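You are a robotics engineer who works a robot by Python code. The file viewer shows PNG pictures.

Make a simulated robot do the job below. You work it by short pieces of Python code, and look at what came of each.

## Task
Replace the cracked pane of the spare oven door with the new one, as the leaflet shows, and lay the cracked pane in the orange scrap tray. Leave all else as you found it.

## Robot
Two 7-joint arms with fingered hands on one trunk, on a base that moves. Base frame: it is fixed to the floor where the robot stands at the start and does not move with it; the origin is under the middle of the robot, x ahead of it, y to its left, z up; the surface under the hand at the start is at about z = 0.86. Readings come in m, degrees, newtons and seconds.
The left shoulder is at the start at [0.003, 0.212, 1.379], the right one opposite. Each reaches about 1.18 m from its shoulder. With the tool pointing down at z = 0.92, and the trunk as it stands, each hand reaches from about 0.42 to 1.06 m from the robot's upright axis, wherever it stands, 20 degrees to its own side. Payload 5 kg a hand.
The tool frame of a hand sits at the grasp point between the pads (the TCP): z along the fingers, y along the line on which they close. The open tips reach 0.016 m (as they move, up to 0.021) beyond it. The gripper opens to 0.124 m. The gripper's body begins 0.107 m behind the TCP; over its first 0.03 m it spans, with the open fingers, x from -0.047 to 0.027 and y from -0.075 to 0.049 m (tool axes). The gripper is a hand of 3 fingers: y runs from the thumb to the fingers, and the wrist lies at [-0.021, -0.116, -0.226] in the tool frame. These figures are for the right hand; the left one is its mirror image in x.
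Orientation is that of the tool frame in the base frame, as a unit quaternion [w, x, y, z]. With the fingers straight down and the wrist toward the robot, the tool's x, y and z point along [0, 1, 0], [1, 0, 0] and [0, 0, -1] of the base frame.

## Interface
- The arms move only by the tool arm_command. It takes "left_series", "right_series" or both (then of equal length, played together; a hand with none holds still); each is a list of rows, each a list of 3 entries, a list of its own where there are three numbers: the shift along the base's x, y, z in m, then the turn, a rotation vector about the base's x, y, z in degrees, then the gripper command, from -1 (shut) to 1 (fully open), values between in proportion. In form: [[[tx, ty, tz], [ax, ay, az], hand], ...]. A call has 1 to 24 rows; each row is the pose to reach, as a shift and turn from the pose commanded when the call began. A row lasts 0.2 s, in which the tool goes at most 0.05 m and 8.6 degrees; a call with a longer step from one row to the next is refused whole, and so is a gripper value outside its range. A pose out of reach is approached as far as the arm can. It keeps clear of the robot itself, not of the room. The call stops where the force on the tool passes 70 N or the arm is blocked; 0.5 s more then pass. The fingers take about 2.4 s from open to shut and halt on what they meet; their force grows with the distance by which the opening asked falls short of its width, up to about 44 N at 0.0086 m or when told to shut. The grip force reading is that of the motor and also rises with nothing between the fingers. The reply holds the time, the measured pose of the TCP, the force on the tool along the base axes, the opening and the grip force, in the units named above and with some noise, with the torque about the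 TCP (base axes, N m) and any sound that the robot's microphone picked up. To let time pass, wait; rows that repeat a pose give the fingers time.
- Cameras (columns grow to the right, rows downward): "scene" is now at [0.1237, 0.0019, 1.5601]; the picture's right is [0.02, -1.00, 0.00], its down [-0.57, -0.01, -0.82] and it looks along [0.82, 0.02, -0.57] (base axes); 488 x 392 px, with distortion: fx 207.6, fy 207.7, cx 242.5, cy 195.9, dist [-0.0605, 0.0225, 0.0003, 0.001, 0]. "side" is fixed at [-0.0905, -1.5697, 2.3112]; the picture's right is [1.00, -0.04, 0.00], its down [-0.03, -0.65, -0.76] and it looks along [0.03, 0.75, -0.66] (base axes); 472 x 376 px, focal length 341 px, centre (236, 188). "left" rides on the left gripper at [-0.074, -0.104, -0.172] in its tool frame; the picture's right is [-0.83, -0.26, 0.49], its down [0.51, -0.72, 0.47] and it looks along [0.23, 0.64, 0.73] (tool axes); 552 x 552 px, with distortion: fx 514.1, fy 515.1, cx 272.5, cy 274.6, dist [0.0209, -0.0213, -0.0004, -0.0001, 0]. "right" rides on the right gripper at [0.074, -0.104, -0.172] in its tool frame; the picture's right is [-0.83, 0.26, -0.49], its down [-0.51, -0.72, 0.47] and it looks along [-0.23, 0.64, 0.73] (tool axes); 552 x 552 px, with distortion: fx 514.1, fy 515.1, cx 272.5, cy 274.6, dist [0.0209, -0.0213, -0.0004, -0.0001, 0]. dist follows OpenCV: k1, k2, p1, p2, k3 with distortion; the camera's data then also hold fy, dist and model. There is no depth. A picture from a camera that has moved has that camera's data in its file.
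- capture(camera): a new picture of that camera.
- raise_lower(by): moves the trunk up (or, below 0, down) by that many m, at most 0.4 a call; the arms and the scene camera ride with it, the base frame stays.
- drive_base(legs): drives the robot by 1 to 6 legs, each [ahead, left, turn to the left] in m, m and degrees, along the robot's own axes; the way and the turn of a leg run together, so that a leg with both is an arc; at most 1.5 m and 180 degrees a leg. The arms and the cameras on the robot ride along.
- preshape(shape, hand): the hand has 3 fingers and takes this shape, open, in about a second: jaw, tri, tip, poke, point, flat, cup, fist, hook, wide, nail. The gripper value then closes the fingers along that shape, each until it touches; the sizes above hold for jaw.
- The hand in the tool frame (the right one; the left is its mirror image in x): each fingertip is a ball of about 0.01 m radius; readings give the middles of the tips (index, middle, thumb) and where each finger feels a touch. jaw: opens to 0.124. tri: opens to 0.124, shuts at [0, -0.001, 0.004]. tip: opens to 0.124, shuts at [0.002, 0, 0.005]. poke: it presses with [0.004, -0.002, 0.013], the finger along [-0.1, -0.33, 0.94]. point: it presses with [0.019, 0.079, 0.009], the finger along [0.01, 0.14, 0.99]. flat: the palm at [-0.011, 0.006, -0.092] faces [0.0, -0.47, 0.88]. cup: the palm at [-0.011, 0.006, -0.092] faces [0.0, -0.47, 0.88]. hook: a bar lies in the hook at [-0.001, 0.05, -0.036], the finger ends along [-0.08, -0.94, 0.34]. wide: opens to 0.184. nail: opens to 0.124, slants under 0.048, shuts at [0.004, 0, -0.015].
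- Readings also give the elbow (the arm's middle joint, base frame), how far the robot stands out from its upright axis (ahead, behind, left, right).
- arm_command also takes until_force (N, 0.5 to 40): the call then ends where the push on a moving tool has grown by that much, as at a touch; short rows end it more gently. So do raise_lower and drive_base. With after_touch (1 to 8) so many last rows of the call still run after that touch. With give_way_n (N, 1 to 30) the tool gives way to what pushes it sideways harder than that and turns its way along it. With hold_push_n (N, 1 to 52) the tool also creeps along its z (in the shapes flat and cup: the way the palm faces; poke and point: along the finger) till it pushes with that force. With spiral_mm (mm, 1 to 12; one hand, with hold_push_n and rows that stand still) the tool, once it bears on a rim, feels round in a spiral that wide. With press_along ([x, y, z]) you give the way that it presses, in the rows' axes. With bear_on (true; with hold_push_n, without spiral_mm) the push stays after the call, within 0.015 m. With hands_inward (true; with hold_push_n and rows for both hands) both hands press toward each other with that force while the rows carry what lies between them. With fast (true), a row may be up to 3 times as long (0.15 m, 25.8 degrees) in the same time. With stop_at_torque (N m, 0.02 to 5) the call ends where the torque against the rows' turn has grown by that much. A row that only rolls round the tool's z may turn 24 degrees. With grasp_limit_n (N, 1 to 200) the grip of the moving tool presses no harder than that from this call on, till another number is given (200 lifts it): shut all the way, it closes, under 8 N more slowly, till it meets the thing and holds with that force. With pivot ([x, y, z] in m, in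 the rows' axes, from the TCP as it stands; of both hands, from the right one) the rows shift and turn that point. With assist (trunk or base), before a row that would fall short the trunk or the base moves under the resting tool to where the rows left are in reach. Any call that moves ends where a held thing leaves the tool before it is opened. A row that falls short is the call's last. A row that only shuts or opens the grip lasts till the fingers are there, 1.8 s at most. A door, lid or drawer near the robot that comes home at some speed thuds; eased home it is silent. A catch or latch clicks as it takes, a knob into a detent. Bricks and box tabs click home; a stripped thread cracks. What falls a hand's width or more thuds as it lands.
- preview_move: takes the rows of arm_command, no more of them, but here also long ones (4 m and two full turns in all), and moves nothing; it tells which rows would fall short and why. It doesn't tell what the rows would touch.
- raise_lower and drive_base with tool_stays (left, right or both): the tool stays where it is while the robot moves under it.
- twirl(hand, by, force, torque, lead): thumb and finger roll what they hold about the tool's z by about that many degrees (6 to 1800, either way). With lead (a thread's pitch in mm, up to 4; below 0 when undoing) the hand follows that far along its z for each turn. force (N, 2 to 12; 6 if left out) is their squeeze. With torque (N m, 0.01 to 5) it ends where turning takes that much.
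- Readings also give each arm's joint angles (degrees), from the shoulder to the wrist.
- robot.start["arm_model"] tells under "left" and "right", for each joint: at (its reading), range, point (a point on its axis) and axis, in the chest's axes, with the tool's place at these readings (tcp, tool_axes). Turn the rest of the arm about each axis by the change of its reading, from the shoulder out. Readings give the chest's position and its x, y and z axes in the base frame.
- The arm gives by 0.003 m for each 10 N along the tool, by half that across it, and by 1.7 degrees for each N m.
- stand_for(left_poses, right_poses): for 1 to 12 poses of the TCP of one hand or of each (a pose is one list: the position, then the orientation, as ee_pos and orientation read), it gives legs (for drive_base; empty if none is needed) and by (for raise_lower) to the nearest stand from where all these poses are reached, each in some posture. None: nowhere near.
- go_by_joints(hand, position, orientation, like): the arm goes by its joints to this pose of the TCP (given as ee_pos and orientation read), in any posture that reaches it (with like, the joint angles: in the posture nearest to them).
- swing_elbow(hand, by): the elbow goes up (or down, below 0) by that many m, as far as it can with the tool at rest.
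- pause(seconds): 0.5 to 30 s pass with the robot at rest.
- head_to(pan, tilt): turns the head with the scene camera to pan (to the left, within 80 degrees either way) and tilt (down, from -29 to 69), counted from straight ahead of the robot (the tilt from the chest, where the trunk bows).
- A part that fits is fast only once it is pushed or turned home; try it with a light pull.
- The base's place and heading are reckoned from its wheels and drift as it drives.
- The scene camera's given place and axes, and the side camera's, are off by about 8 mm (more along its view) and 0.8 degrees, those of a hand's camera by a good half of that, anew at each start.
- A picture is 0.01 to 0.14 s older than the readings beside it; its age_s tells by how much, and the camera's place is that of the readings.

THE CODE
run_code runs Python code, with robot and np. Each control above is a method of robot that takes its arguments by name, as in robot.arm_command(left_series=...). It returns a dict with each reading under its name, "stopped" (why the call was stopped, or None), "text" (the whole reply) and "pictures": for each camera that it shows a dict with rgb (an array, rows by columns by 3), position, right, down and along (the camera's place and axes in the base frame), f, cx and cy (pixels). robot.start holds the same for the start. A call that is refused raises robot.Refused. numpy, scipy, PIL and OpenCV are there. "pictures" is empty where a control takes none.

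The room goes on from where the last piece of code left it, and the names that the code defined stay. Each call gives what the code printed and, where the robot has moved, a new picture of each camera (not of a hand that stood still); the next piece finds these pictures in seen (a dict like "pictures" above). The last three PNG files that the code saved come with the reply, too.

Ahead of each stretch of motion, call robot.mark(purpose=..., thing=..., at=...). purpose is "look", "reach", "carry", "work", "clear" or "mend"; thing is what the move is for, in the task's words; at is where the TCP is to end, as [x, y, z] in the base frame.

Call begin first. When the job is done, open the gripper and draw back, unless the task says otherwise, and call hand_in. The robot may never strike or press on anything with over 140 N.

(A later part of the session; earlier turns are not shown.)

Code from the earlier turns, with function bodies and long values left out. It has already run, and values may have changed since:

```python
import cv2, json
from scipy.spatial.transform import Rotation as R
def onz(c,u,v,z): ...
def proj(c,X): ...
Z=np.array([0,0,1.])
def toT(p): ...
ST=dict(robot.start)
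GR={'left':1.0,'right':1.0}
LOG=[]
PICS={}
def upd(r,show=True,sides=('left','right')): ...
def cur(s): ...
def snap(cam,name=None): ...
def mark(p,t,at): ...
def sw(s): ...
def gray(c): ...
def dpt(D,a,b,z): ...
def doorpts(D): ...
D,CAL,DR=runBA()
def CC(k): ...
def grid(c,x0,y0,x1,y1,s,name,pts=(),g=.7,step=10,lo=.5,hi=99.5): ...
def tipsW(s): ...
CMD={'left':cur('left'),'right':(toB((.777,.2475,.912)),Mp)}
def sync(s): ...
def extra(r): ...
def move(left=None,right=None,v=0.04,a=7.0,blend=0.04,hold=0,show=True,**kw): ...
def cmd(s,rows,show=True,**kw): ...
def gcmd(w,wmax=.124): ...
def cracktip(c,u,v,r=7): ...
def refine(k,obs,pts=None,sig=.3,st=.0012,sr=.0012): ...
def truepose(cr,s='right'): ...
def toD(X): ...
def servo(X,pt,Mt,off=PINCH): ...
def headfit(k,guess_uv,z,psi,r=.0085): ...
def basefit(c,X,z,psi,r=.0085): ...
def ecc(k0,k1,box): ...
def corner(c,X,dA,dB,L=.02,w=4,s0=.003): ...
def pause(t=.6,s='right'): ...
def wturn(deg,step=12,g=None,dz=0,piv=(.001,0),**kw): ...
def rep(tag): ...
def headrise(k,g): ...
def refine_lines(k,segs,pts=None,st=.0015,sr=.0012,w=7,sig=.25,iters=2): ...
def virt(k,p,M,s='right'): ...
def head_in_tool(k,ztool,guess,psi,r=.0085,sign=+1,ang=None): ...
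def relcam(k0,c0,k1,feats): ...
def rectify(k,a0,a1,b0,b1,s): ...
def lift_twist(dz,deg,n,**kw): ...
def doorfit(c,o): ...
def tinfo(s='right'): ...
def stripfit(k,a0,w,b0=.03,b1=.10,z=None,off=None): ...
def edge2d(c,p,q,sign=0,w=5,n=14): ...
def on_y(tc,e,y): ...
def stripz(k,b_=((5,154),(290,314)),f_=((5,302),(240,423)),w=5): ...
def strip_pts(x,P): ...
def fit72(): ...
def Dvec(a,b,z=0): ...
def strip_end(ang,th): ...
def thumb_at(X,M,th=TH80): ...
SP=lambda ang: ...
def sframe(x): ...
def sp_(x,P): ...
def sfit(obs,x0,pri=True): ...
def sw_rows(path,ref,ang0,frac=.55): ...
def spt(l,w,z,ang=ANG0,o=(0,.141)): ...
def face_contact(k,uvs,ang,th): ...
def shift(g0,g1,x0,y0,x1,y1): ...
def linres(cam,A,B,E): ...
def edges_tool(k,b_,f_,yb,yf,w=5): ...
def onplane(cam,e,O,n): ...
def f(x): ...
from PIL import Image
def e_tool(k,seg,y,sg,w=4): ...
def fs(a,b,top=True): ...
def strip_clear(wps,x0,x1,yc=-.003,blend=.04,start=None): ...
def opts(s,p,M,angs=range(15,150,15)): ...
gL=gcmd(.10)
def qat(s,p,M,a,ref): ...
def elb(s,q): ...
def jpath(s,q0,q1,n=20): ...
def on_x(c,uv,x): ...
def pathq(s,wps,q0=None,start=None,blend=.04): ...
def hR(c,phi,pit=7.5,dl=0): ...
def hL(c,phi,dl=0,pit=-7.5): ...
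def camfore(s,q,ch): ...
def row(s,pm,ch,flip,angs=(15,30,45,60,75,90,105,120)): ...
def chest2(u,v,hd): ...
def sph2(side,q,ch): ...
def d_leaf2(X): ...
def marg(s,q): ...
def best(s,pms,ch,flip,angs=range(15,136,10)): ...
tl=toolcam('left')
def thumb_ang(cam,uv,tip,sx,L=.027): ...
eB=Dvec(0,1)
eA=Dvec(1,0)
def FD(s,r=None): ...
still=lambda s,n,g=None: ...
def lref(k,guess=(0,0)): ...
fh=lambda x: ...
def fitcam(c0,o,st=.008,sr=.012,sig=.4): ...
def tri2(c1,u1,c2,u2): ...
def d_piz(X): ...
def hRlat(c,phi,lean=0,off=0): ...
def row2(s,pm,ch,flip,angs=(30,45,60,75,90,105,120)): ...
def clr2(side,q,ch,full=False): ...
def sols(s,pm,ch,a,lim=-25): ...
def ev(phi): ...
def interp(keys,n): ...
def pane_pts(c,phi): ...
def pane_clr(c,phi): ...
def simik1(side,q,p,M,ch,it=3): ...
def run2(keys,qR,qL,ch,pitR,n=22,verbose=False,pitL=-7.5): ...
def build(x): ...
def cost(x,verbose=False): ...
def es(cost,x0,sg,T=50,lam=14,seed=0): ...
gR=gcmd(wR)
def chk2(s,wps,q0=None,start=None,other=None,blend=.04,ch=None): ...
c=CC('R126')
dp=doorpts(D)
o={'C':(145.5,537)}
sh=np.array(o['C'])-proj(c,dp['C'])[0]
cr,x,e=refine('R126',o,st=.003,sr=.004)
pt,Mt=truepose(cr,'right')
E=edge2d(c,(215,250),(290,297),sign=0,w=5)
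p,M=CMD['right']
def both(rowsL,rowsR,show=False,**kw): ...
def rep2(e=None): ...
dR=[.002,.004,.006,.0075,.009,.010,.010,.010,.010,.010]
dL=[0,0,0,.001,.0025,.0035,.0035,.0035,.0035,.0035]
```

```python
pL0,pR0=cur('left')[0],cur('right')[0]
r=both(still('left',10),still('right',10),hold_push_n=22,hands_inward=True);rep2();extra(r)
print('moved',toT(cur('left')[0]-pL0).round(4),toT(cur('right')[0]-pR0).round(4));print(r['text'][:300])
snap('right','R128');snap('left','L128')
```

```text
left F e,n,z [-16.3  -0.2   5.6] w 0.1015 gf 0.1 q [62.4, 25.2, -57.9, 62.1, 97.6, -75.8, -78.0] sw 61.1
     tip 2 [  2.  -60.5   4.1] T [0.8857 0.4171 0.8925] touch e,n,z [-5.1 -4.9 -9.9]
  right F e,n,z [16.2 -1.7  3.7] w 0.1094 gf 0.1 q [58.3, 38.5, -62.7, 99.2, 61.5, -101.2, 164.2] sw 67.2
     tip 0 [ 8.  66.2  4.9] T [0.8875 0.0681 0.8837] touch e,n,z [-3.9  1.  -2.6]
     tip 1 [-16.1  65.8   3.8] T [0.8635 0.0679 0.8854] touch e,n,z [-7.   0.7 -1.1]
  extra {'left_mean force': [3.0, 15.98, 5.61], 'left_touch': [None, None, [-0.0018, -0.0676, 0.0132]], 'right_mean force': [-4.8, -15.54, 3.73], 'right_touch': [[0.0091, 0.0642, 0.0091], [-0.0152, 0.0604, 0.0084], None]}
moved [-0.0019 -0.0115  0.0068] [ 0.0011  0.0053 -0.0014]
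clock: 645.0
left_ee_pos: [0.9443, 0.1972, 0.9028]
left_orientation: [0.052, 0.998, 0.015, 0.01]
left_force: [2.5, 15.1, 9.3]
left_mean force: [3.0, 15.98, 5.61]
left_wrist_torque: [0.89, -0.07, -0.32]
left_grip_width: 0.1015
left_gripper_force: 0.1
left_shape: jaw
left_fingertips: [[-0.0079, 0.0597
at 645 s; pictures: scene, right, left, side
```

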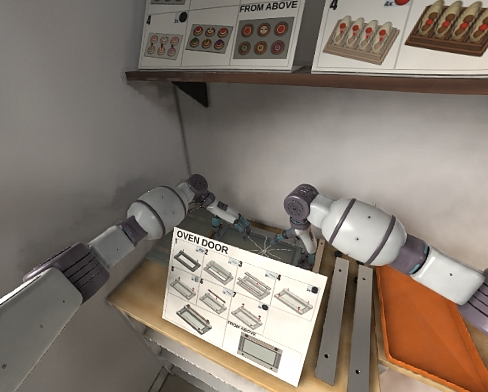

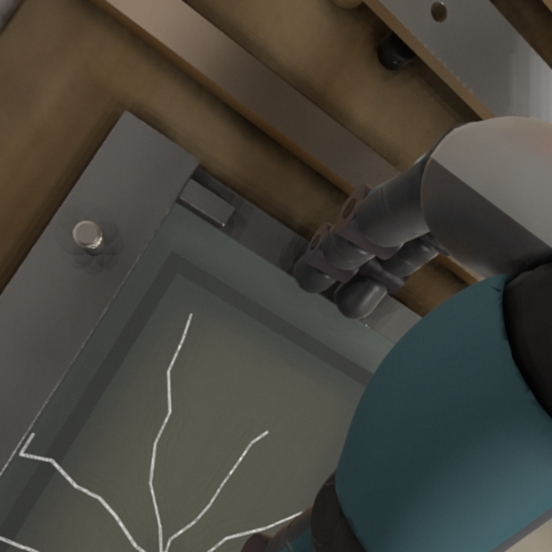

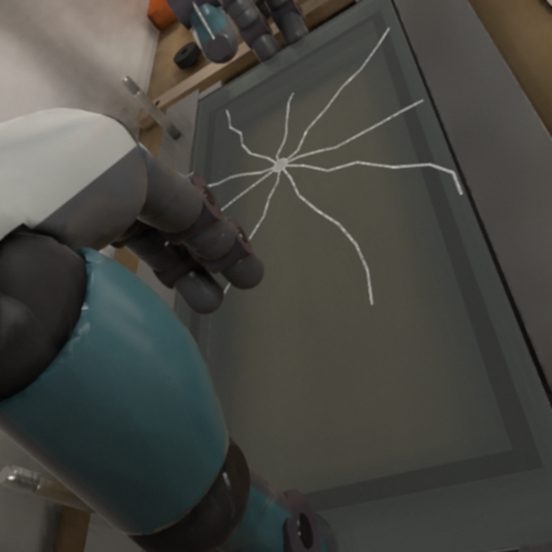

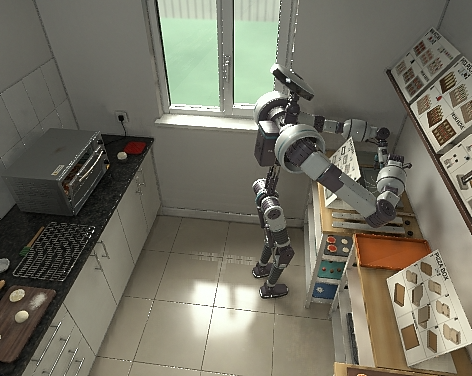

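```python
mark('mend','cracked pane',cur('left')[0]+eB*.016)
dL=[.003,.007,.012,.017,.021,.023,.023,.023,.023];dR=[.002,.004,.007,.009,.010,.010,.010,.010,.010]
pL0,pR0=cur('left')[0],cur('right')[0]
r=both([[eB*d,[0,0,0],gL] for d in dL],[[-eB*d,[0,0,0],gR] for d in dR]);rep2();sync('left');sync('right')
print('moved',toT(cur('left')[0]-pL0).round(4),toT(cur('right')[0]-pR0).round(4))
print('L thumb',toD(tipsW('left')[2]).round(4),'R',[toD(t).round(4) for t in tipsW('right')[:2]],ST['chest position'])
snap('right','R129');snap('left','L129')
for L_ in LOG[-8:]: print(L_['clock'],L_['chest position'],L_['chest axes'][0],L_['left_ee_pos'],L_['left_orientation'],L_.get('left_wrist_torque'))
```

```text
left F e,n,z [ 1.8  1.7 10.1] w 0.1009 gf 0.1 q [62.3, 25.3, -56.9, 60.2, 98.7, -76.7, -79.8] sw 60.7
     tip 2 [ -1.3 -57.5   3.7] T [0.8842 0.4265 0.8946] touch e,n,z [ 1.   0.3 -8.8]
  right F e,n,z [ 9.4 -1.8  1.8] w 0.1091 gf 0.1 q [57.5, 39.5, -62.1, 100.1, 61.6, -99.8, 163.8] sw 67.3
     tip 0 [ 7.8 62.6  6.5] T [0.8878 0.0675 0.8826] touch e,n,z [-3.2  1.7 -2.9]
     tip 1 [-15.7  62.6   5. ] T [0.8643 0.0667 0.8843] touch e,n,z [-7.6  0.6 -1.2]
moved [0.0015 0.0132 0.0024] [ 0.0003 -0.0055 -0.0004]
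L thumb [-0.0979  0.1786  0.8946] R [array([-0.087 , -0.1802,  0.8826]), array([-0.1105, -0.1815,  0.8843])] [0.2158, -0.0308, 1.3827]
633.4 [0.2193, -0.0283, 1.3815] [0.9717, 0.2061, -0.1157] [0.9481, 0.2117, 0.8946] [0.066, 0.998, 0.02, 0.006] [0.12, 0.04, 0.0]
634.6 [0.2171, -0.0266, 1.3811] [0.972, 0.2061, -0.1126] [0.9481, 0.2117, 0.8946] [0.067, 0.998, 0.02, 0.006] [0.15, -0.01, -0.03]
636.6 [0.2171, -0.0269, 1.381] [0.972, 0.2061, -0.1126] [0.948, 0.2116, 0.8946] [0.066, 0.998, 0.02, 0.006] [0.1, -0.01, -0.04]
637.8 [0.2173, -0.0268, 1.381] [0.972, 0.2061, -0.1129] [0.9482, 0.2115, 0.8944] [0.066, 0.998, 0.02, 0.005] [0.09, 0.0, -0.06]
640.0 [0.2169, -0.0268, 1.381] [0.972, 0.2061, -0.1125] [0.9479, 0.2116, 0.8944] [0.066, 0.998, 0.02, 0.005] [0.15, 0.04, -0.04]
642.5 [0.2167, -0.0264, 1.3826] [0.9721, 0.2062, -0.1121] [0.9482, 0.2082, 0.896] [0.064, 0.998, 0.02, 0.007] [0.17, -0.06, -0.14]
645.0 [0.2155, -0.0281, 1.3824] [0.9722, 0.2061, -0.1112] [0.9443, 0.1972, 0.9028] [0.052, 0.998, 0.015, 0.01] [0.89, -0.07, -0.32]
647.3 [0.2158, -0.0308, 1.3827] [0.9723, 0.2063, -0.11] [0.9481, 0.2099, 0.9052] [0.06, 0.998, 0.018, 0.008] [0.45, 0.06, -0.02]
at 647 s; pictures: scene, right, left, side
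```

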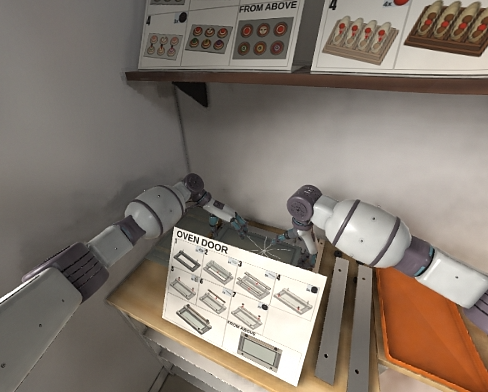

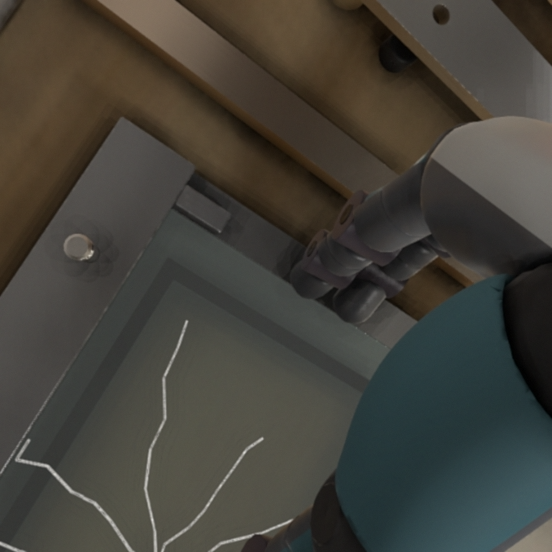

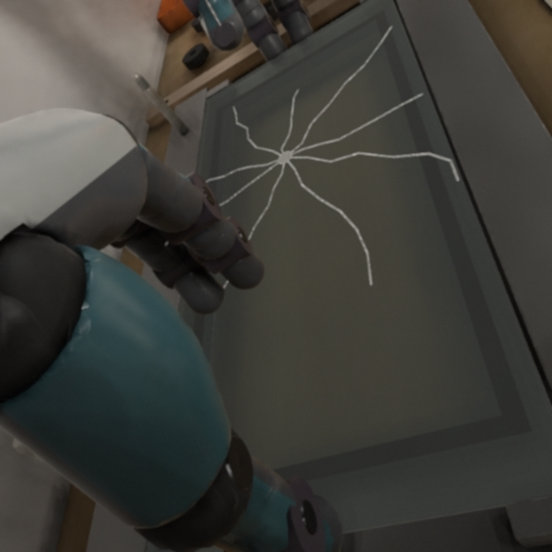

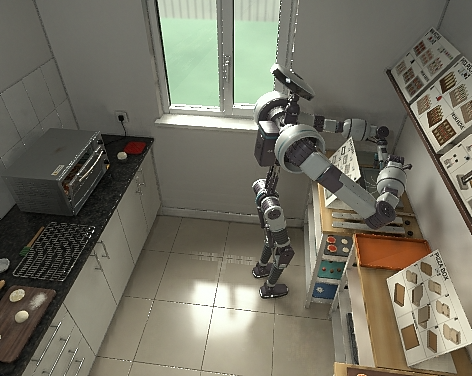

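```python
gL=gcmd(.114)
pL0,pR0=cur('left')[0],cur('right')[0]
mark('mend','cracked pane',pL0+eB*.009-Z*.01)
seq=[(0,.004,.003),(0,.008,.005),(.003,.010,.006),(.007,.010,.006),(.009,.010,.006),(.009,.010,.006),(.009,.010,.006)]
r=both([[eB*b+Z*z,[0,0,0],gL] for b,z,_ in seq],[[-eB*d,[0,0,0],gR] for _,_,d in seq]);rep2();sync('left');sync('right')
print('moved',toT(cur('left')[0]-pL0).round(4),toT(cur('right')[0]-pR0).round(4))
print('L',[toD(t).round(4) for t in tipsW('left')],'R',[toD(t).round(4) for t in tipsW('right')[:2]]);tinfo('left')
c=snap('left','L130');c=CC('L130')
o=lref('L130',(-2,4));cr,x,e=refine('L130',o,st=.003,sr=.004);print((x*1000).round(1),e)
pt,Mt=truepose(cr,'left');print('thumb rel. to pane',toD(pt+Mt@np.array(ST['left_fingertips'][2])).round(4))
grid(PICS['L130'],270,400,552,552,4,'a.png',pts=[tuple(proj(cr,dpt(D,a,.1769,.8847))[0]) for a in np.linspace(-.18,-.1,9)],step=20)
```

```text
left F e,n,z [-0.1 -0.  -0.2] w 0.1153 gf 0.1 q [62.5, 25.7, -56.0, 59.5, 99.3, -77.7, -80.6] sw 60.2
  right F e,n,z [ 1.2 -0.3  0.2] w 0.1092 gf 0.0 q [57.2, 40.2, -61.6, 100.8, 61.8, -99.2, 163.4] sw 67.4
     tip 0 [ 8.7 62.8  6.3] T [0.8885 0.0676 0.8826] touch e,n,z [-3.5  2.  -4.2]
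moved [0.0004 0.0111 0.002 ] [-0.0003 -0.0001  0.0005]
L [array([-0.076 ,  0.0681,  0.9113]), array([-0.0525,  0.0734,  0.9113]), array([-0.099 ,  0.2007,  0.8939])] R [array([-0.0863, -0.1801,  0.8826]), array([-0.1101, -0.1816,  0.8842])]
  tips [[-8.0, 66.7, 4.9], [16.1, 66.9, 5.3], [0.2, -68.7, 4.0]] touch rel None torque [0.01 0.02 0.  ]
[-3.3 -3.3 -0.1  0.7  0.9  4.4] 0.30286245976481047
thumb rel. to pane [-0.1025  0.1974  0.8945]
at 649 s; pictures: scene, left, side, a.png
```

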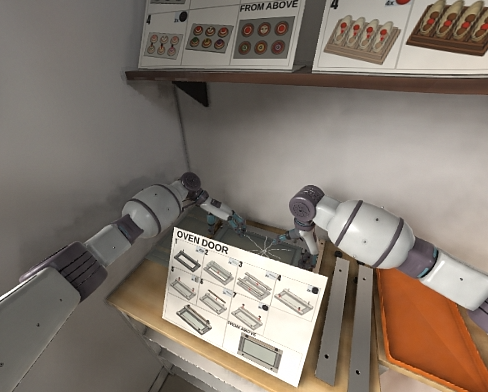

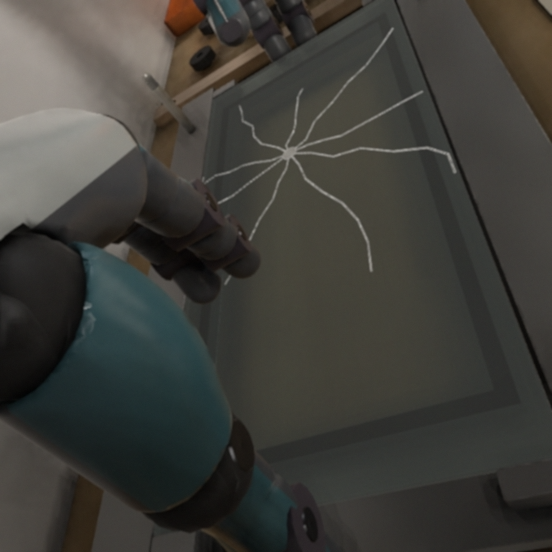

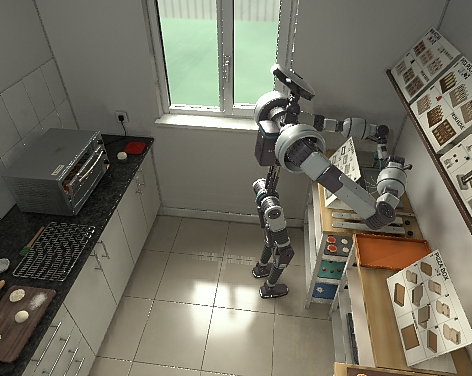

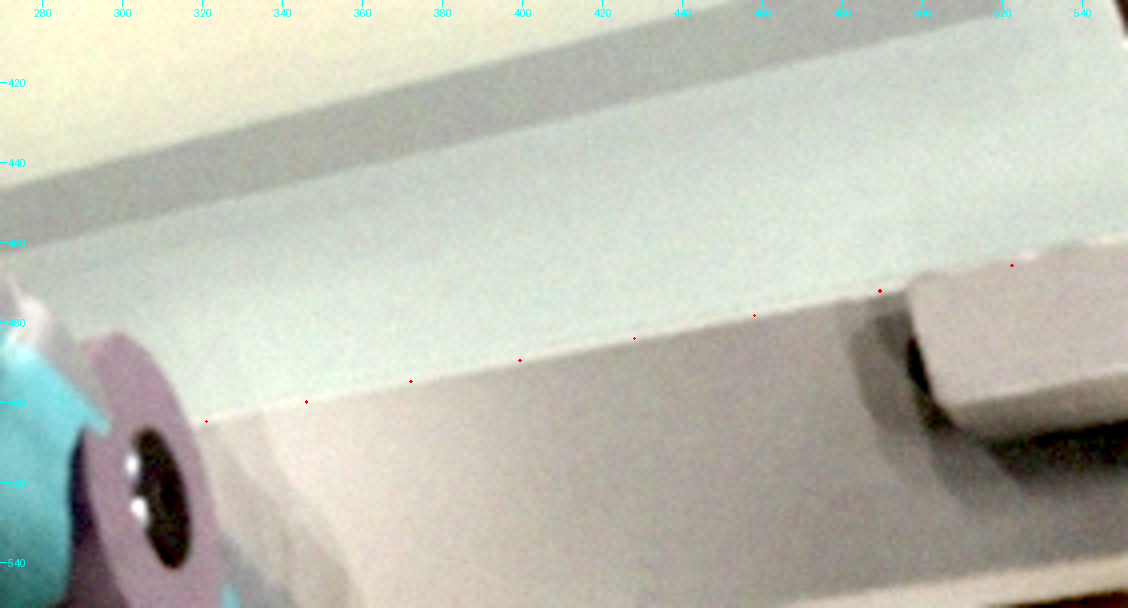

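```python
def darkdisc(k,u,v):
    g=gray(PICS[k]);yy,xx=np.mgrid[0:552,0:552];m=(np.abs(xx-u)<13)&(np.abs(yy-v)<26)
    th=np.percentile(g[m],10)+.35*(np.percentile(g[m],70)-np.percentile(g[m],10));b=((g<th)&m).astype(np.uint8);n,lab,stt,cen=cv2.connectedComponentsWithStats(b)
    i=1+np.argmin(np.linalg.norm(cen[1:]-[u,v],axis=1)-stt[1:,4]*.05);return cen[i]
ks=['L121','L122','L123','L124','L127','L128','L129','L130']
o=Image.new('RGB',(4*450,2*390))
for i,k in enumerate(ks):
    uv=darkdisc(k,307,526);s_=PICS[k]['st'];tip=np.array(s_['left_fingertips'][2])
    print(k,toT(s_['left_force']).round(1),s_['left_grip_width'],tip*1000,uv.round(1),thumb_ang(tl,uv,tip,0))
    o.paste(Image.fromarray(PICS[k]['rgb'][422:552,200:350]).resize((450,390),Image.BICUBIC).point(lambda x:min(255,x*2)),((i%4)*450,(i//4)*390))
o.save('a.png')
```

```text
L121 [-0.3 -0.5 -0.5] 0.1026 [ -0.2 -61.1   4. ] [307.  527.8] (array([-10.9, -65. , -22.7]), -8.3)
L122 [-0.2 -0.5  0.2] 0.1026 [ -0.2 -61.1   4. ] [307.2 528. ] (array([-10.9, -65.1, -22.7]), -8.5)
L123 [0.4 7.  1. ] 0.1004 [  0.7 -63.2   2.3] [306.7 536.6] (array([-10.7, -67.5, -24.4]), -9.1)
L124 [-3.   8.3 -1.2] 0.0997 [  0.1 -60.6   3.2] [308.5 532.8] (array([-11. , -66.5, -23.1]), -12.6)
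L127 [-0.  12.3  0.2] 0.1028 [  1.3 -62.8   4.4] [307.4 534.5] (array([-10.2, -66.6, -22.3]), -8.0)
L128 [-0.2 15.3  9.3] 0.1015 [  2.  -60.5   4.1] [305.4 531.2] (array([-10. , -65.6, -22.4]), -10.8)
L129 [-0.3 -2.3  8.2] 0.1009 [ -1.3 -57.5   3.7] [309.5 517.5] (array([-12.6, -62.8, -22.8]), -11.4)
L130 [-0.3  0.5 -0.3] 0.1153 [  0.2 -68.7   4. ] [310.5 524.7] (array([-12.2, -64.7, -22.7]), 8.6)
at 649 s; pictures: a.png
```

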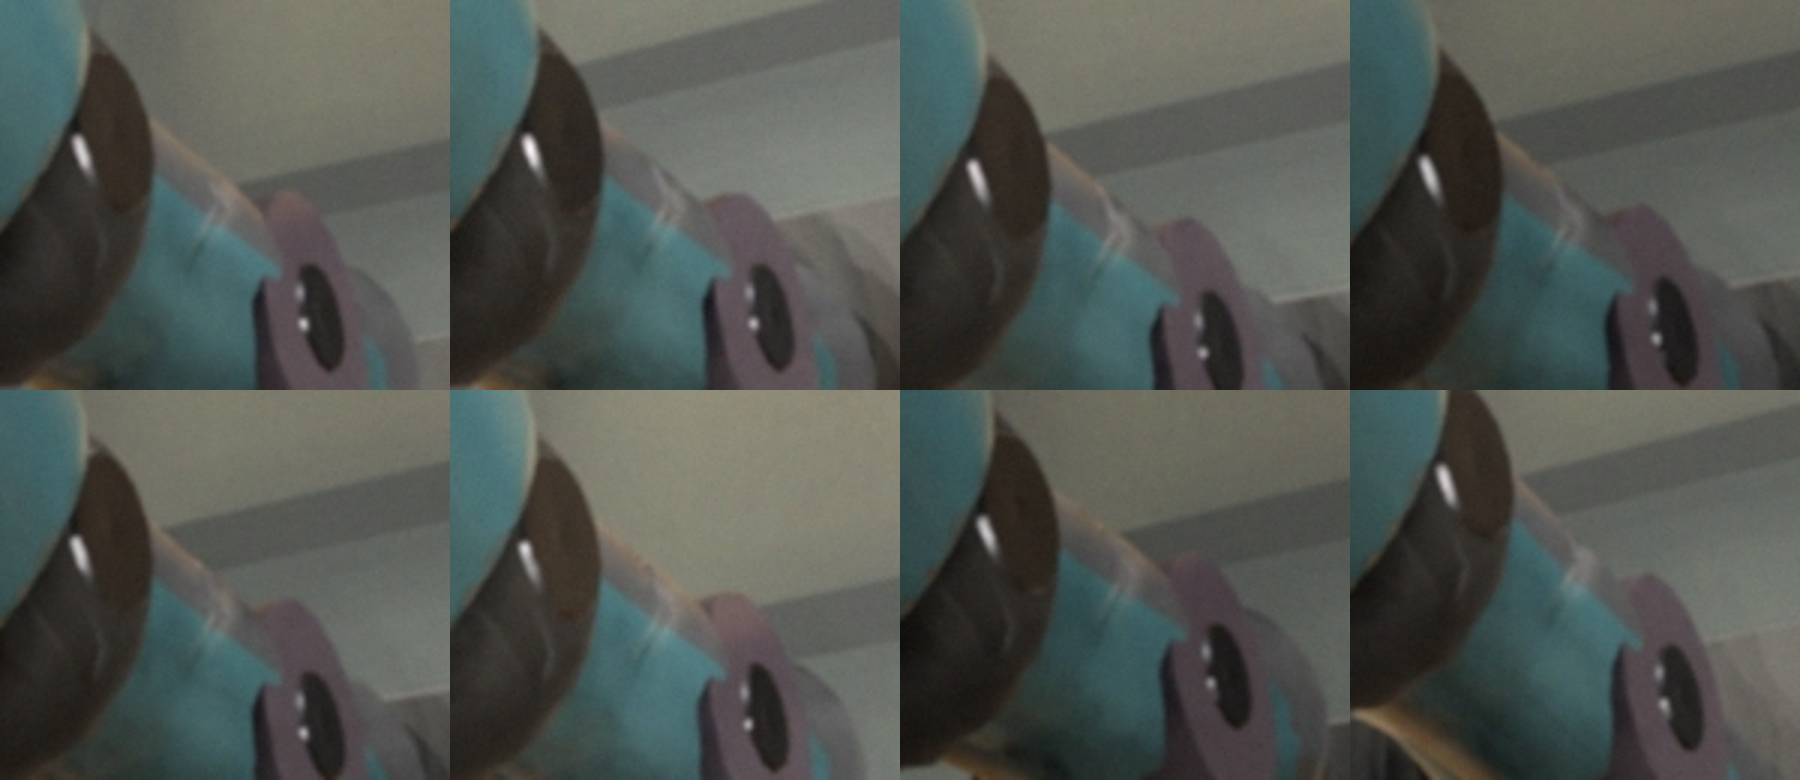

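```python
gL=gcmd(.10)
mark('mend','cracked pane',cur('left')[0]-Z*.011-eB*.004)
seq=[(0,0),(0,0),(.001,.004),(.002,.008),(.003,.0105),(.004,.0105),(.006,.0105),(.008,.0105),(.008,.0105),(.008,.0105),(.008,.0105)]
r=cmd('left',[[-eB*b-Z*z,[0,0,0],gL] for b,z in seq],show=False);rep2()
print('L',toD(tipsW('left')[2]).round(4));tinfo('left')
```

```text
left F e,n,z [-0.7  0.1  0.4] w 0.0994 gf 0.1 q [61.9, 25.0, -56.1, 59.2, 98.8, -77.0, -80.8] sw 59.9
     tip 2 [  0.1 -62.2   3.5] T [0.8843 0.4351 0.885 ] touch e,n,z [10.5  0.9 -0.8]
  right F e,n,z [-0.5 -0.2  4.5] w 0.1091 gf 0.1 q [57.3, 40.1, -61.7, 100.8, 61.7, -99.3, 163.4] sw 67.4
     tip 0 [ 7.7 64.3  5. ] T [0.8881 0.0652 0.8834] touch e,n,z [  1.1   6.4 -10.3]
L [-0.0981  0.1872  0.885 ]
  tips [[-8.7, 59.4, 4.5], [16.0, 59.8, 5.1], [0.1, -62.2, 3.5]] touch rel [None, None, [-1.5, 10.2, 2.2]] torque [-0.01 -0.   -0.02]
at 653 s; pictures: scene, left, side
```

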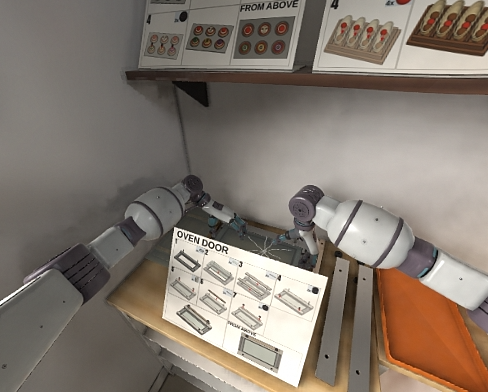

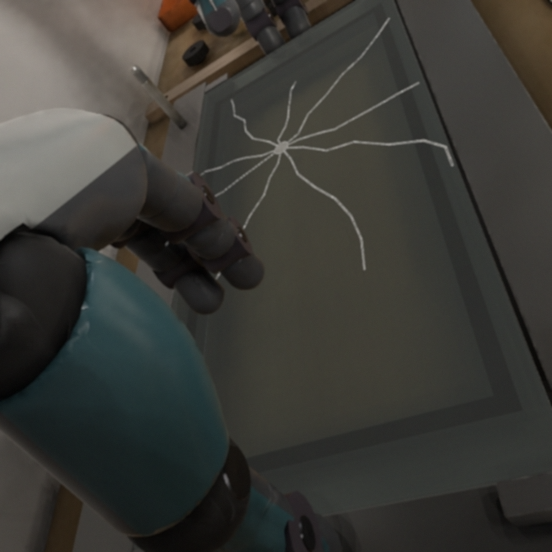

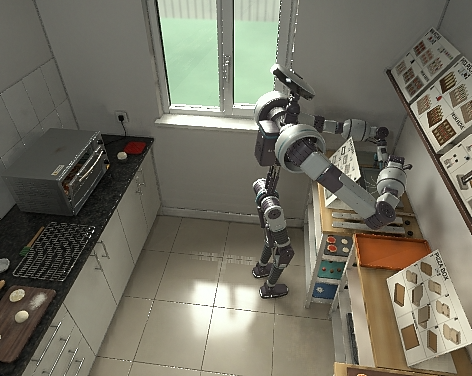

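```python
mark('work','cracked pane',cur('left')[0]-eB*.002)
sL=[(0,.002),(0,.0035),(.001,.0035),(.0025,.0035),(.004,.0035),(.0055,.0035),(.007,.0035),(.0075,.0035),(.0075,.0035),(.0075,.0035),(.0075,.0035),(.0075,.0035)]
sR=[.001,.002,.0035,.005,.0065,.008,.0095,.010,.010,.010,.010,.010]
r=both([[-eB*b-Z*z,[0,0,0],gL] for b,z in sL],[[eB*d,[0,0,0],gR] for d in sR]);rep2()
snap('right','R131');snap('left','L131')
```

```text
left F e,n,z [-8.8 -0.4  1.2] w 0.1004 gf 0.0 q [61.7, 24.9, -56.2, 59.4, 98.3, -76.7, -80.5] sw 59.9
     tip 2 [  1.2 -63.6   3.3] T [0.8843 0.4333 0.8829] touch e,n,z [ 6.3 -0.6 -1.9]
  right F e,n,z [11.5 -1.4  5.7] w 0.1101 gf 0.0 q [57.8, 39.0, -62.2, 99.7, 61.4, -100.7, 163.9] sw 67.2
     tip 0 [ 8.5 66.   5.4] T [0.8883 0.0683 0.8823] touch e,n,z [-2.7  2.4 -3.5]
     tip 1 [-15.5  65.9   4.4] T [0.8644 0.0678 0.8837] touch e,n,z [-7.9  0.7 -0.8]
at 655 s; pictures: scene, right, left, side
```

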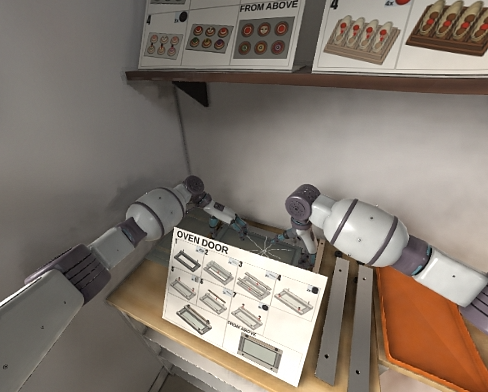

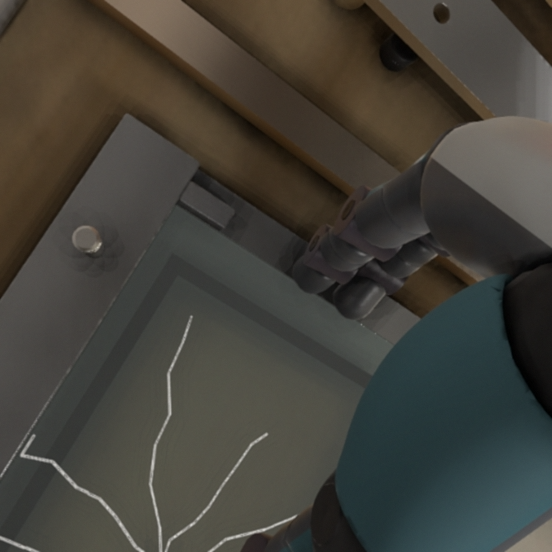

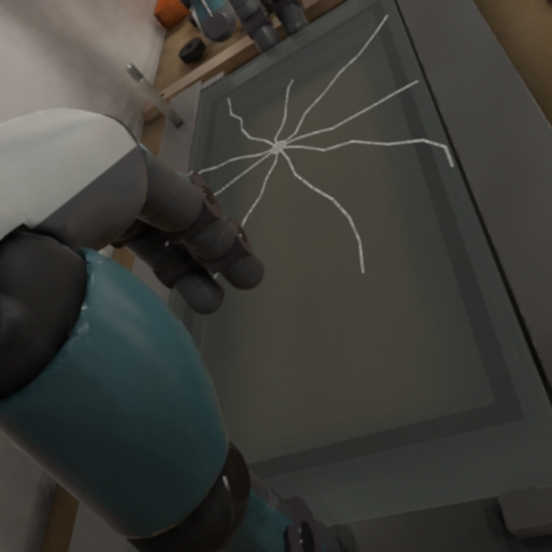

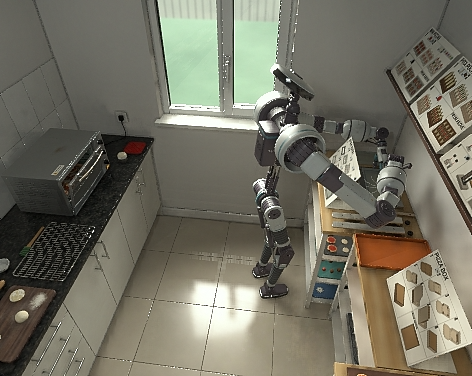

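```python
mark('carry','cracked pane',cur('right')[0]+Z*.01)
sL=[(.0015,0),(.003,0),(.004,0),(.004,.002),(.004,.005),(.004,.008),(.004,.011),(.004,.013)]+[(.004,.013)]*5
sR=[(0,.001),(.0005,.002),(.001,.003),(.001,.005),(.001,.008),(.001,.011),(.001,.014),(.001,.016)]+[(.001,.016)]*5
r=both([[-eB*b+Z*z,[0,0,0],gL] for b,z in sL],[[eB*b+Z*z,[0,0,0],gR] for b,z in sR]);rep2()
snap('right','R132');snap('left','L132')
```

```text
left F e,n,z [-1.9  0.   0.1] w 0.0985 gf 0.1 q [61.9, 24.9, -55.8, 61.0, 98.2, -76.9, -78.8] sw 59.4
     tip 2 [ -0.4 -62.2   3.2] T [0.8865 0.4212 0.8953] touch e,n,z [ -5.   -5.4 -12. ]
  right F e,n,z [ 8.3 -0.1 -1.3] w 0.1087 gf 0.0 q [58.1, 39.0, -61.0, 100.6, 62.3, -100.7, 164.2] sw 66.4
at 659 s; pictures: scene, right, left, side
```

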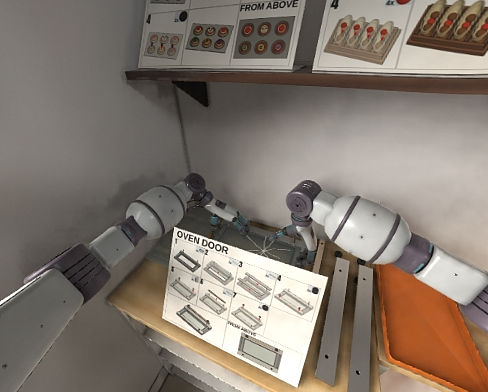

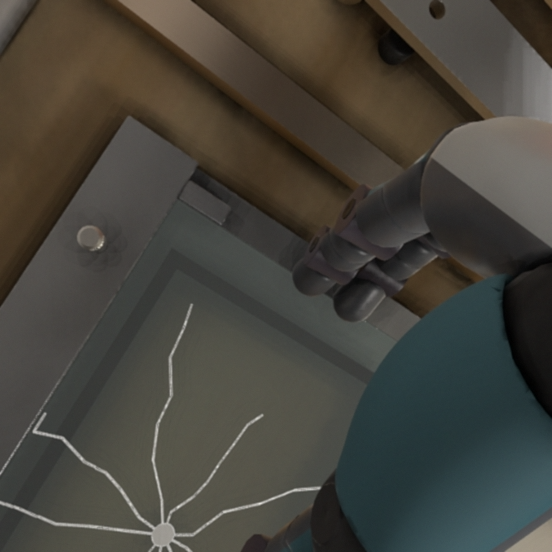

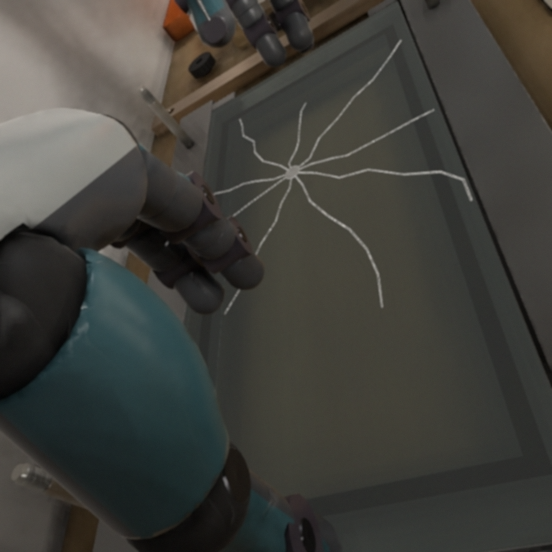

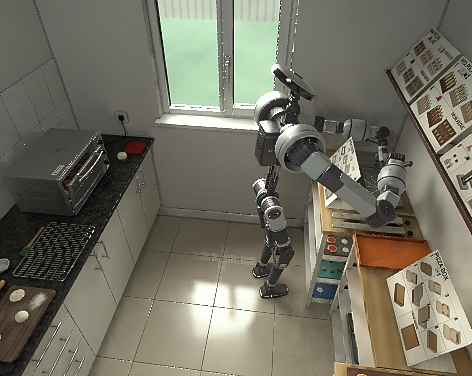

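```python
print(LOG[-1]['text'])
o=Image.new('RGB',(1600,800))
for i,k in enumerate(('R131','R132')): o.paste(Image.fromarray(PICS[k]['rgb'][130:390,130:390]).resize((800,800),Image.BICUBIC).point(lambda x:min(255,int(x*1.8))),(i*800,0))
o.save('a.png')
grid(PICS['L119'],255,285,420,520,6,'b.png',step=20)
grid(PICS['S125'],160,222,335,392,7,'c.png',step=20,g=1.2)
```

```text
clock: 659.2
left_ee_pos: [0.9488, 0.1997, 0.9068]
left_orientation: [0.067, 0.998, 0.019, 0.007]
left_force: [-0.7, 0.3, 0.0]
left_mean force: [0.42, 1.88, 0.09]
left_wrist_torque: [0.0, 0.01, 0.01]
left_grip_width: 0.0985
left_gripper_force: 0.1
left_shape: jaw
left_fingertips: [[-0.0087, 0.0594, 0.0045], [0.016, 0.0598, 0.0051], [-0.0004, -0.0622, 0.0032]]
left_touch: [-, -, [-0.0046, -0.0698, 0.0142]]
left_joint angles: [61.9, 24.9, -55.8, 61.0, 98.2, -76.9, -78.8]
left_elbow: [0.525, 0.4349, 1.1442]
right_ee_pos: [0.8902, -0.0281, 0.9372]
right_orientation: [-0.29, 0.953, -0.087, 0.015]
right_force: [0.2, 0.1, 0.6]
right_mean force: [-1.71, -8.13, -1.34]
right_wrist_torque: [-0.02, 0.0, -0.03]
right_grip_width: 0.1087
right_gripper_force: 0.0
right_shape: jaw
right_fingertips: [[0.0086, 0.0654, 0.0051], [-0.015, 0.0643, 0.0053], [-0.0004, -0.0665, 0.0026]]
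right_joint angles: [58.1, 39.0, -61.0, 100.6, 62.3, -100.7, 164.2]
right_elbow: [0.6513, -0.4343, 1.1482]
left joints allow a turn about the tool's z of: [100.0, -230.0]
right joints allow a turn about the tool's z of: [20.0, -360.0]
trunk travel left (down, up): [-0.564, -0.001]
robot x, y, heading: [0.2297, -0.0214, 12.0]
stands out: [0.845, 0.26, 0.482, 0.582]
chest position: [0.2174, -0.0279, 1.3824]
chest axes: [[0.972, 0.2062, -0.1126], [-0.2076, 0.9782, -0.0002], [0.1101, 0.0235, 0.9936]]
head pan, tilt: [1.1, 34.8]
stops so far: 3
at 659 s; pictures: a.png, b.png, c.png
```

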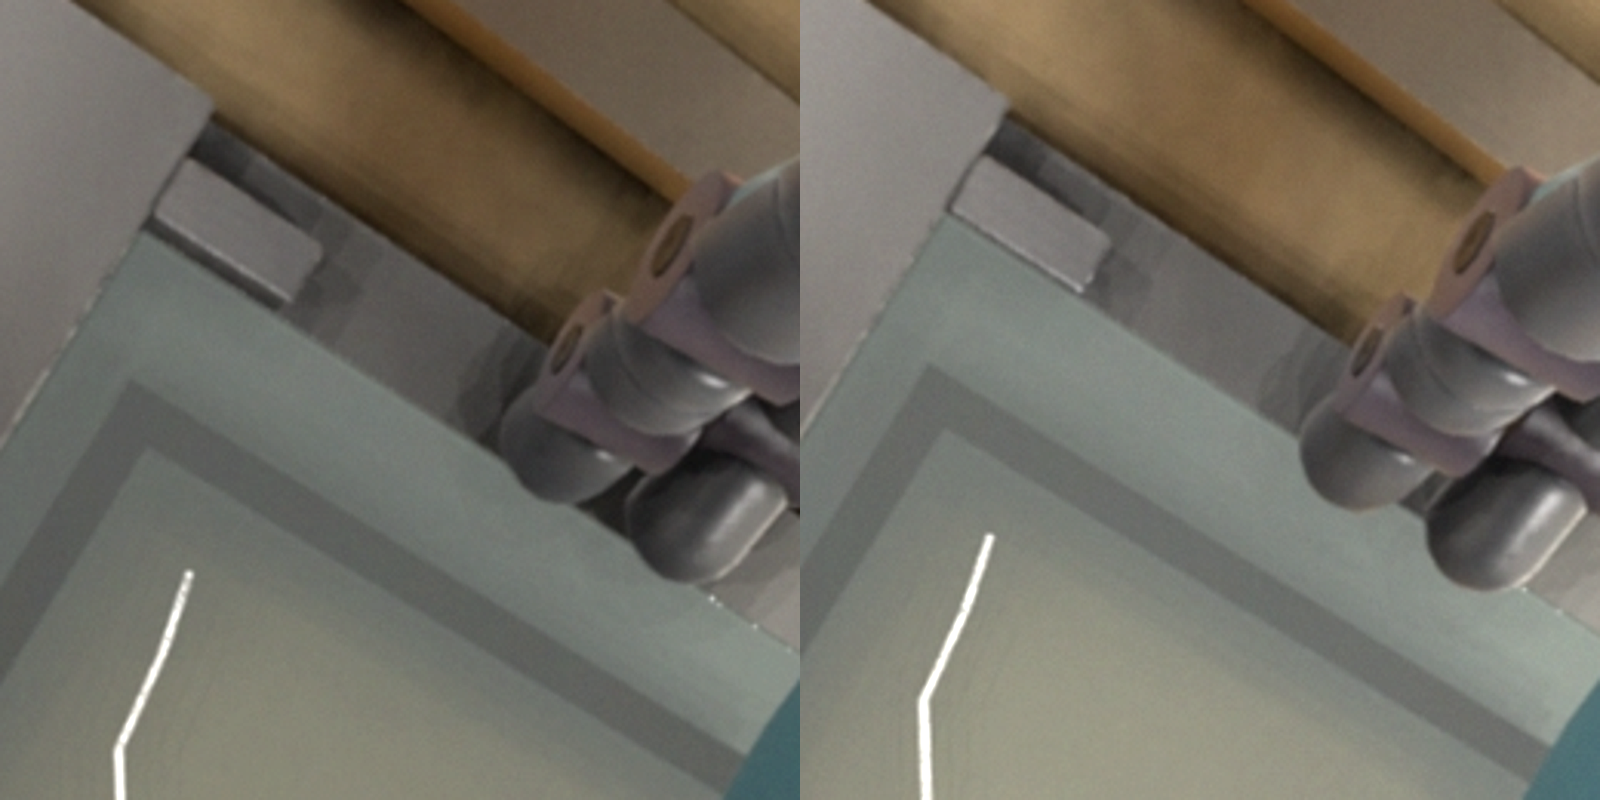

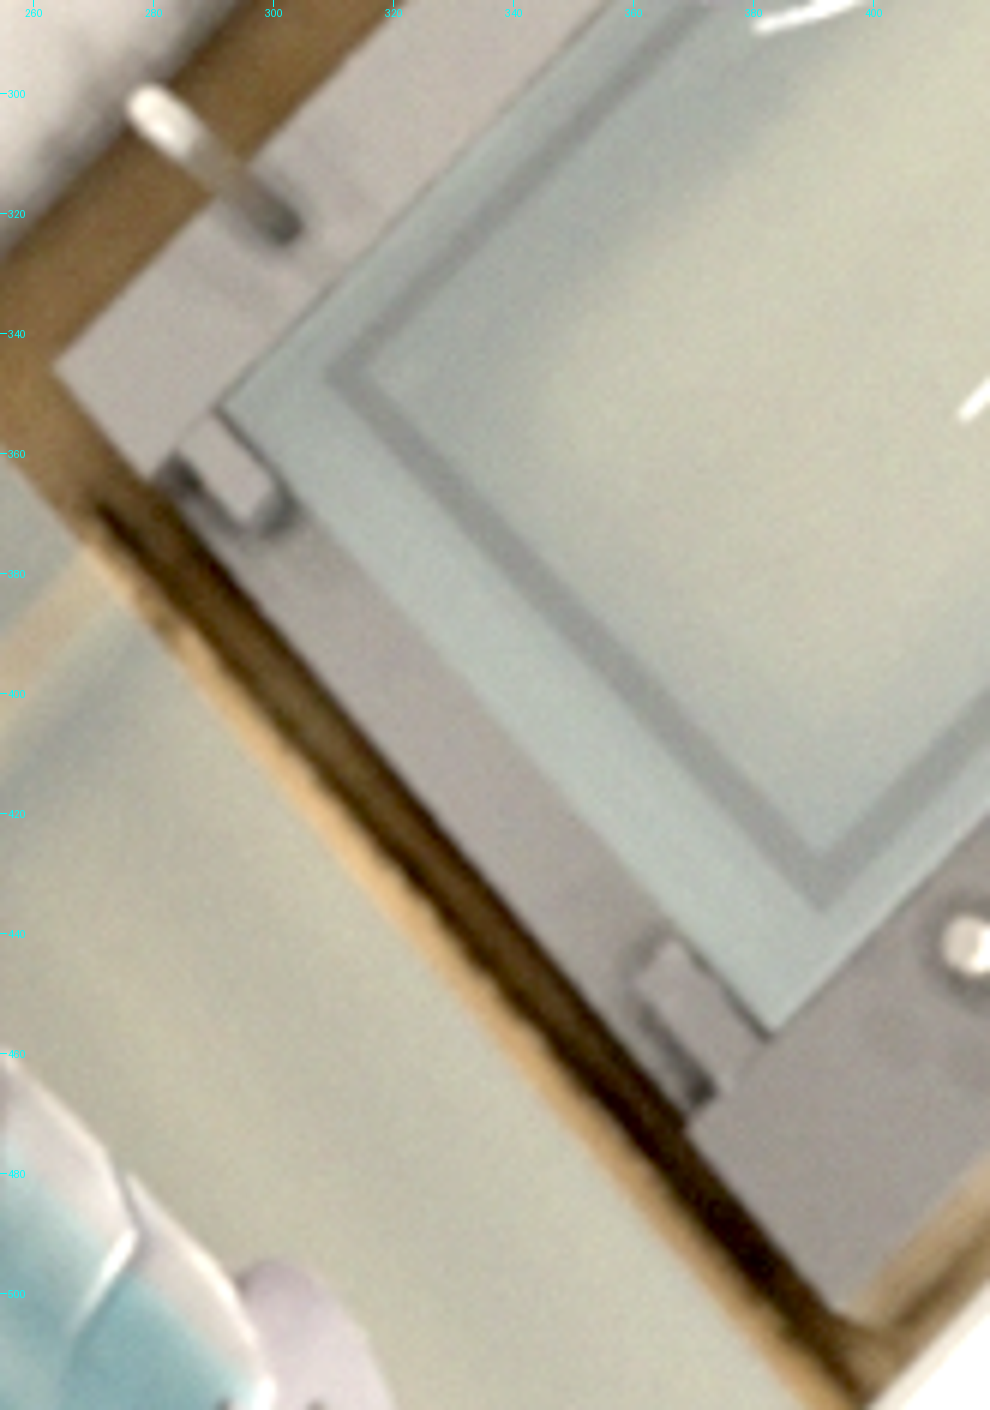

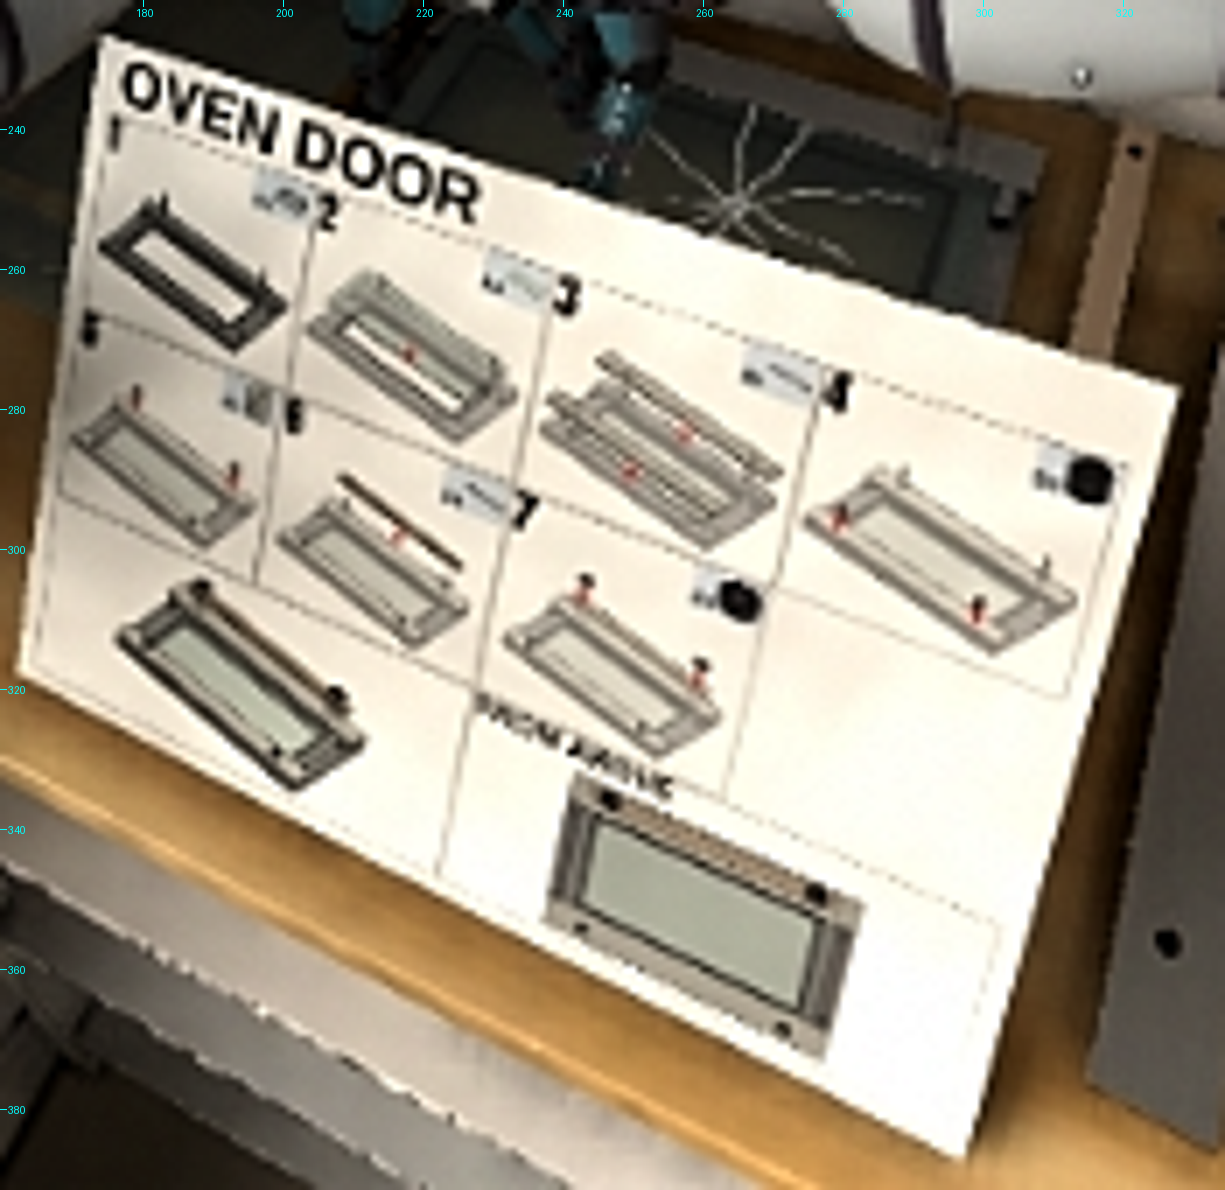

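```python
sync('left');sync('right')
tl_=toT(tipsW('left')[2]);tr_=toT(np.mean(tipsW('right')[:2],0));print(tl_,tr_)
oL=.4365-tl_[1];dzL=.8812-tl_[2];oR=.0605-tr_[1];dzR=.8812-tr_[2]
mark('mend','cracked pane',cur('right')[0]+eB*oR+Z*dzR)
f=[(.3,0),(.7,0),(1,.05),(1,.3),(1,.6),(1,.85),(1,1),(1,1),(1,1),(1,1)]
r=both([[eB*oL*a+Z*dzL*b-eA*.0015*a,[0,0,0],gL] for a,b in f],[[eB*oR*a+Z*dzR*b,[0,0,0],gR] for a,b in f]);rep2()
print(toT(tipsW('left')[2]),[toT(t) for t in tipsW('right')[:2]])
```

```text
[0.8865 0.4212 0.8953] [0.8774 0.0759 0.8969]
  left F e,n,z [-1.3 -0.7  4.4] w 0.099 gf 0.1 q [62.1, 25.3, -56.9, 59.1, 99.0, -76.7, -80.9] sw 60.8
     tip 2 [ -0.4 -62.2   3.2] T [0.8824 0.4376 0.8835] touch e,n,z [-4.  -4.1 -9.6]
  right F e,n,z [-0.   0.5  1.7] w 0.1087 gf 0.0 q [56.6, 40.4, -60.9, 101.1, 61.6, -99.6, 163.3] sw 67.0
     tip 0 [ 8.  64.2  4.7] T [0.8866 0.0611 0.883 ] touch e,n,z [  0.5   6.1 -11.5]
[0.8824 0.4376 0.8835] [array([0.8866, 0.0611, 0.883 ]), array([0.8623, 0.0618, 0.884 ])]
at 662 s; pictures: scene, right, left, side
```

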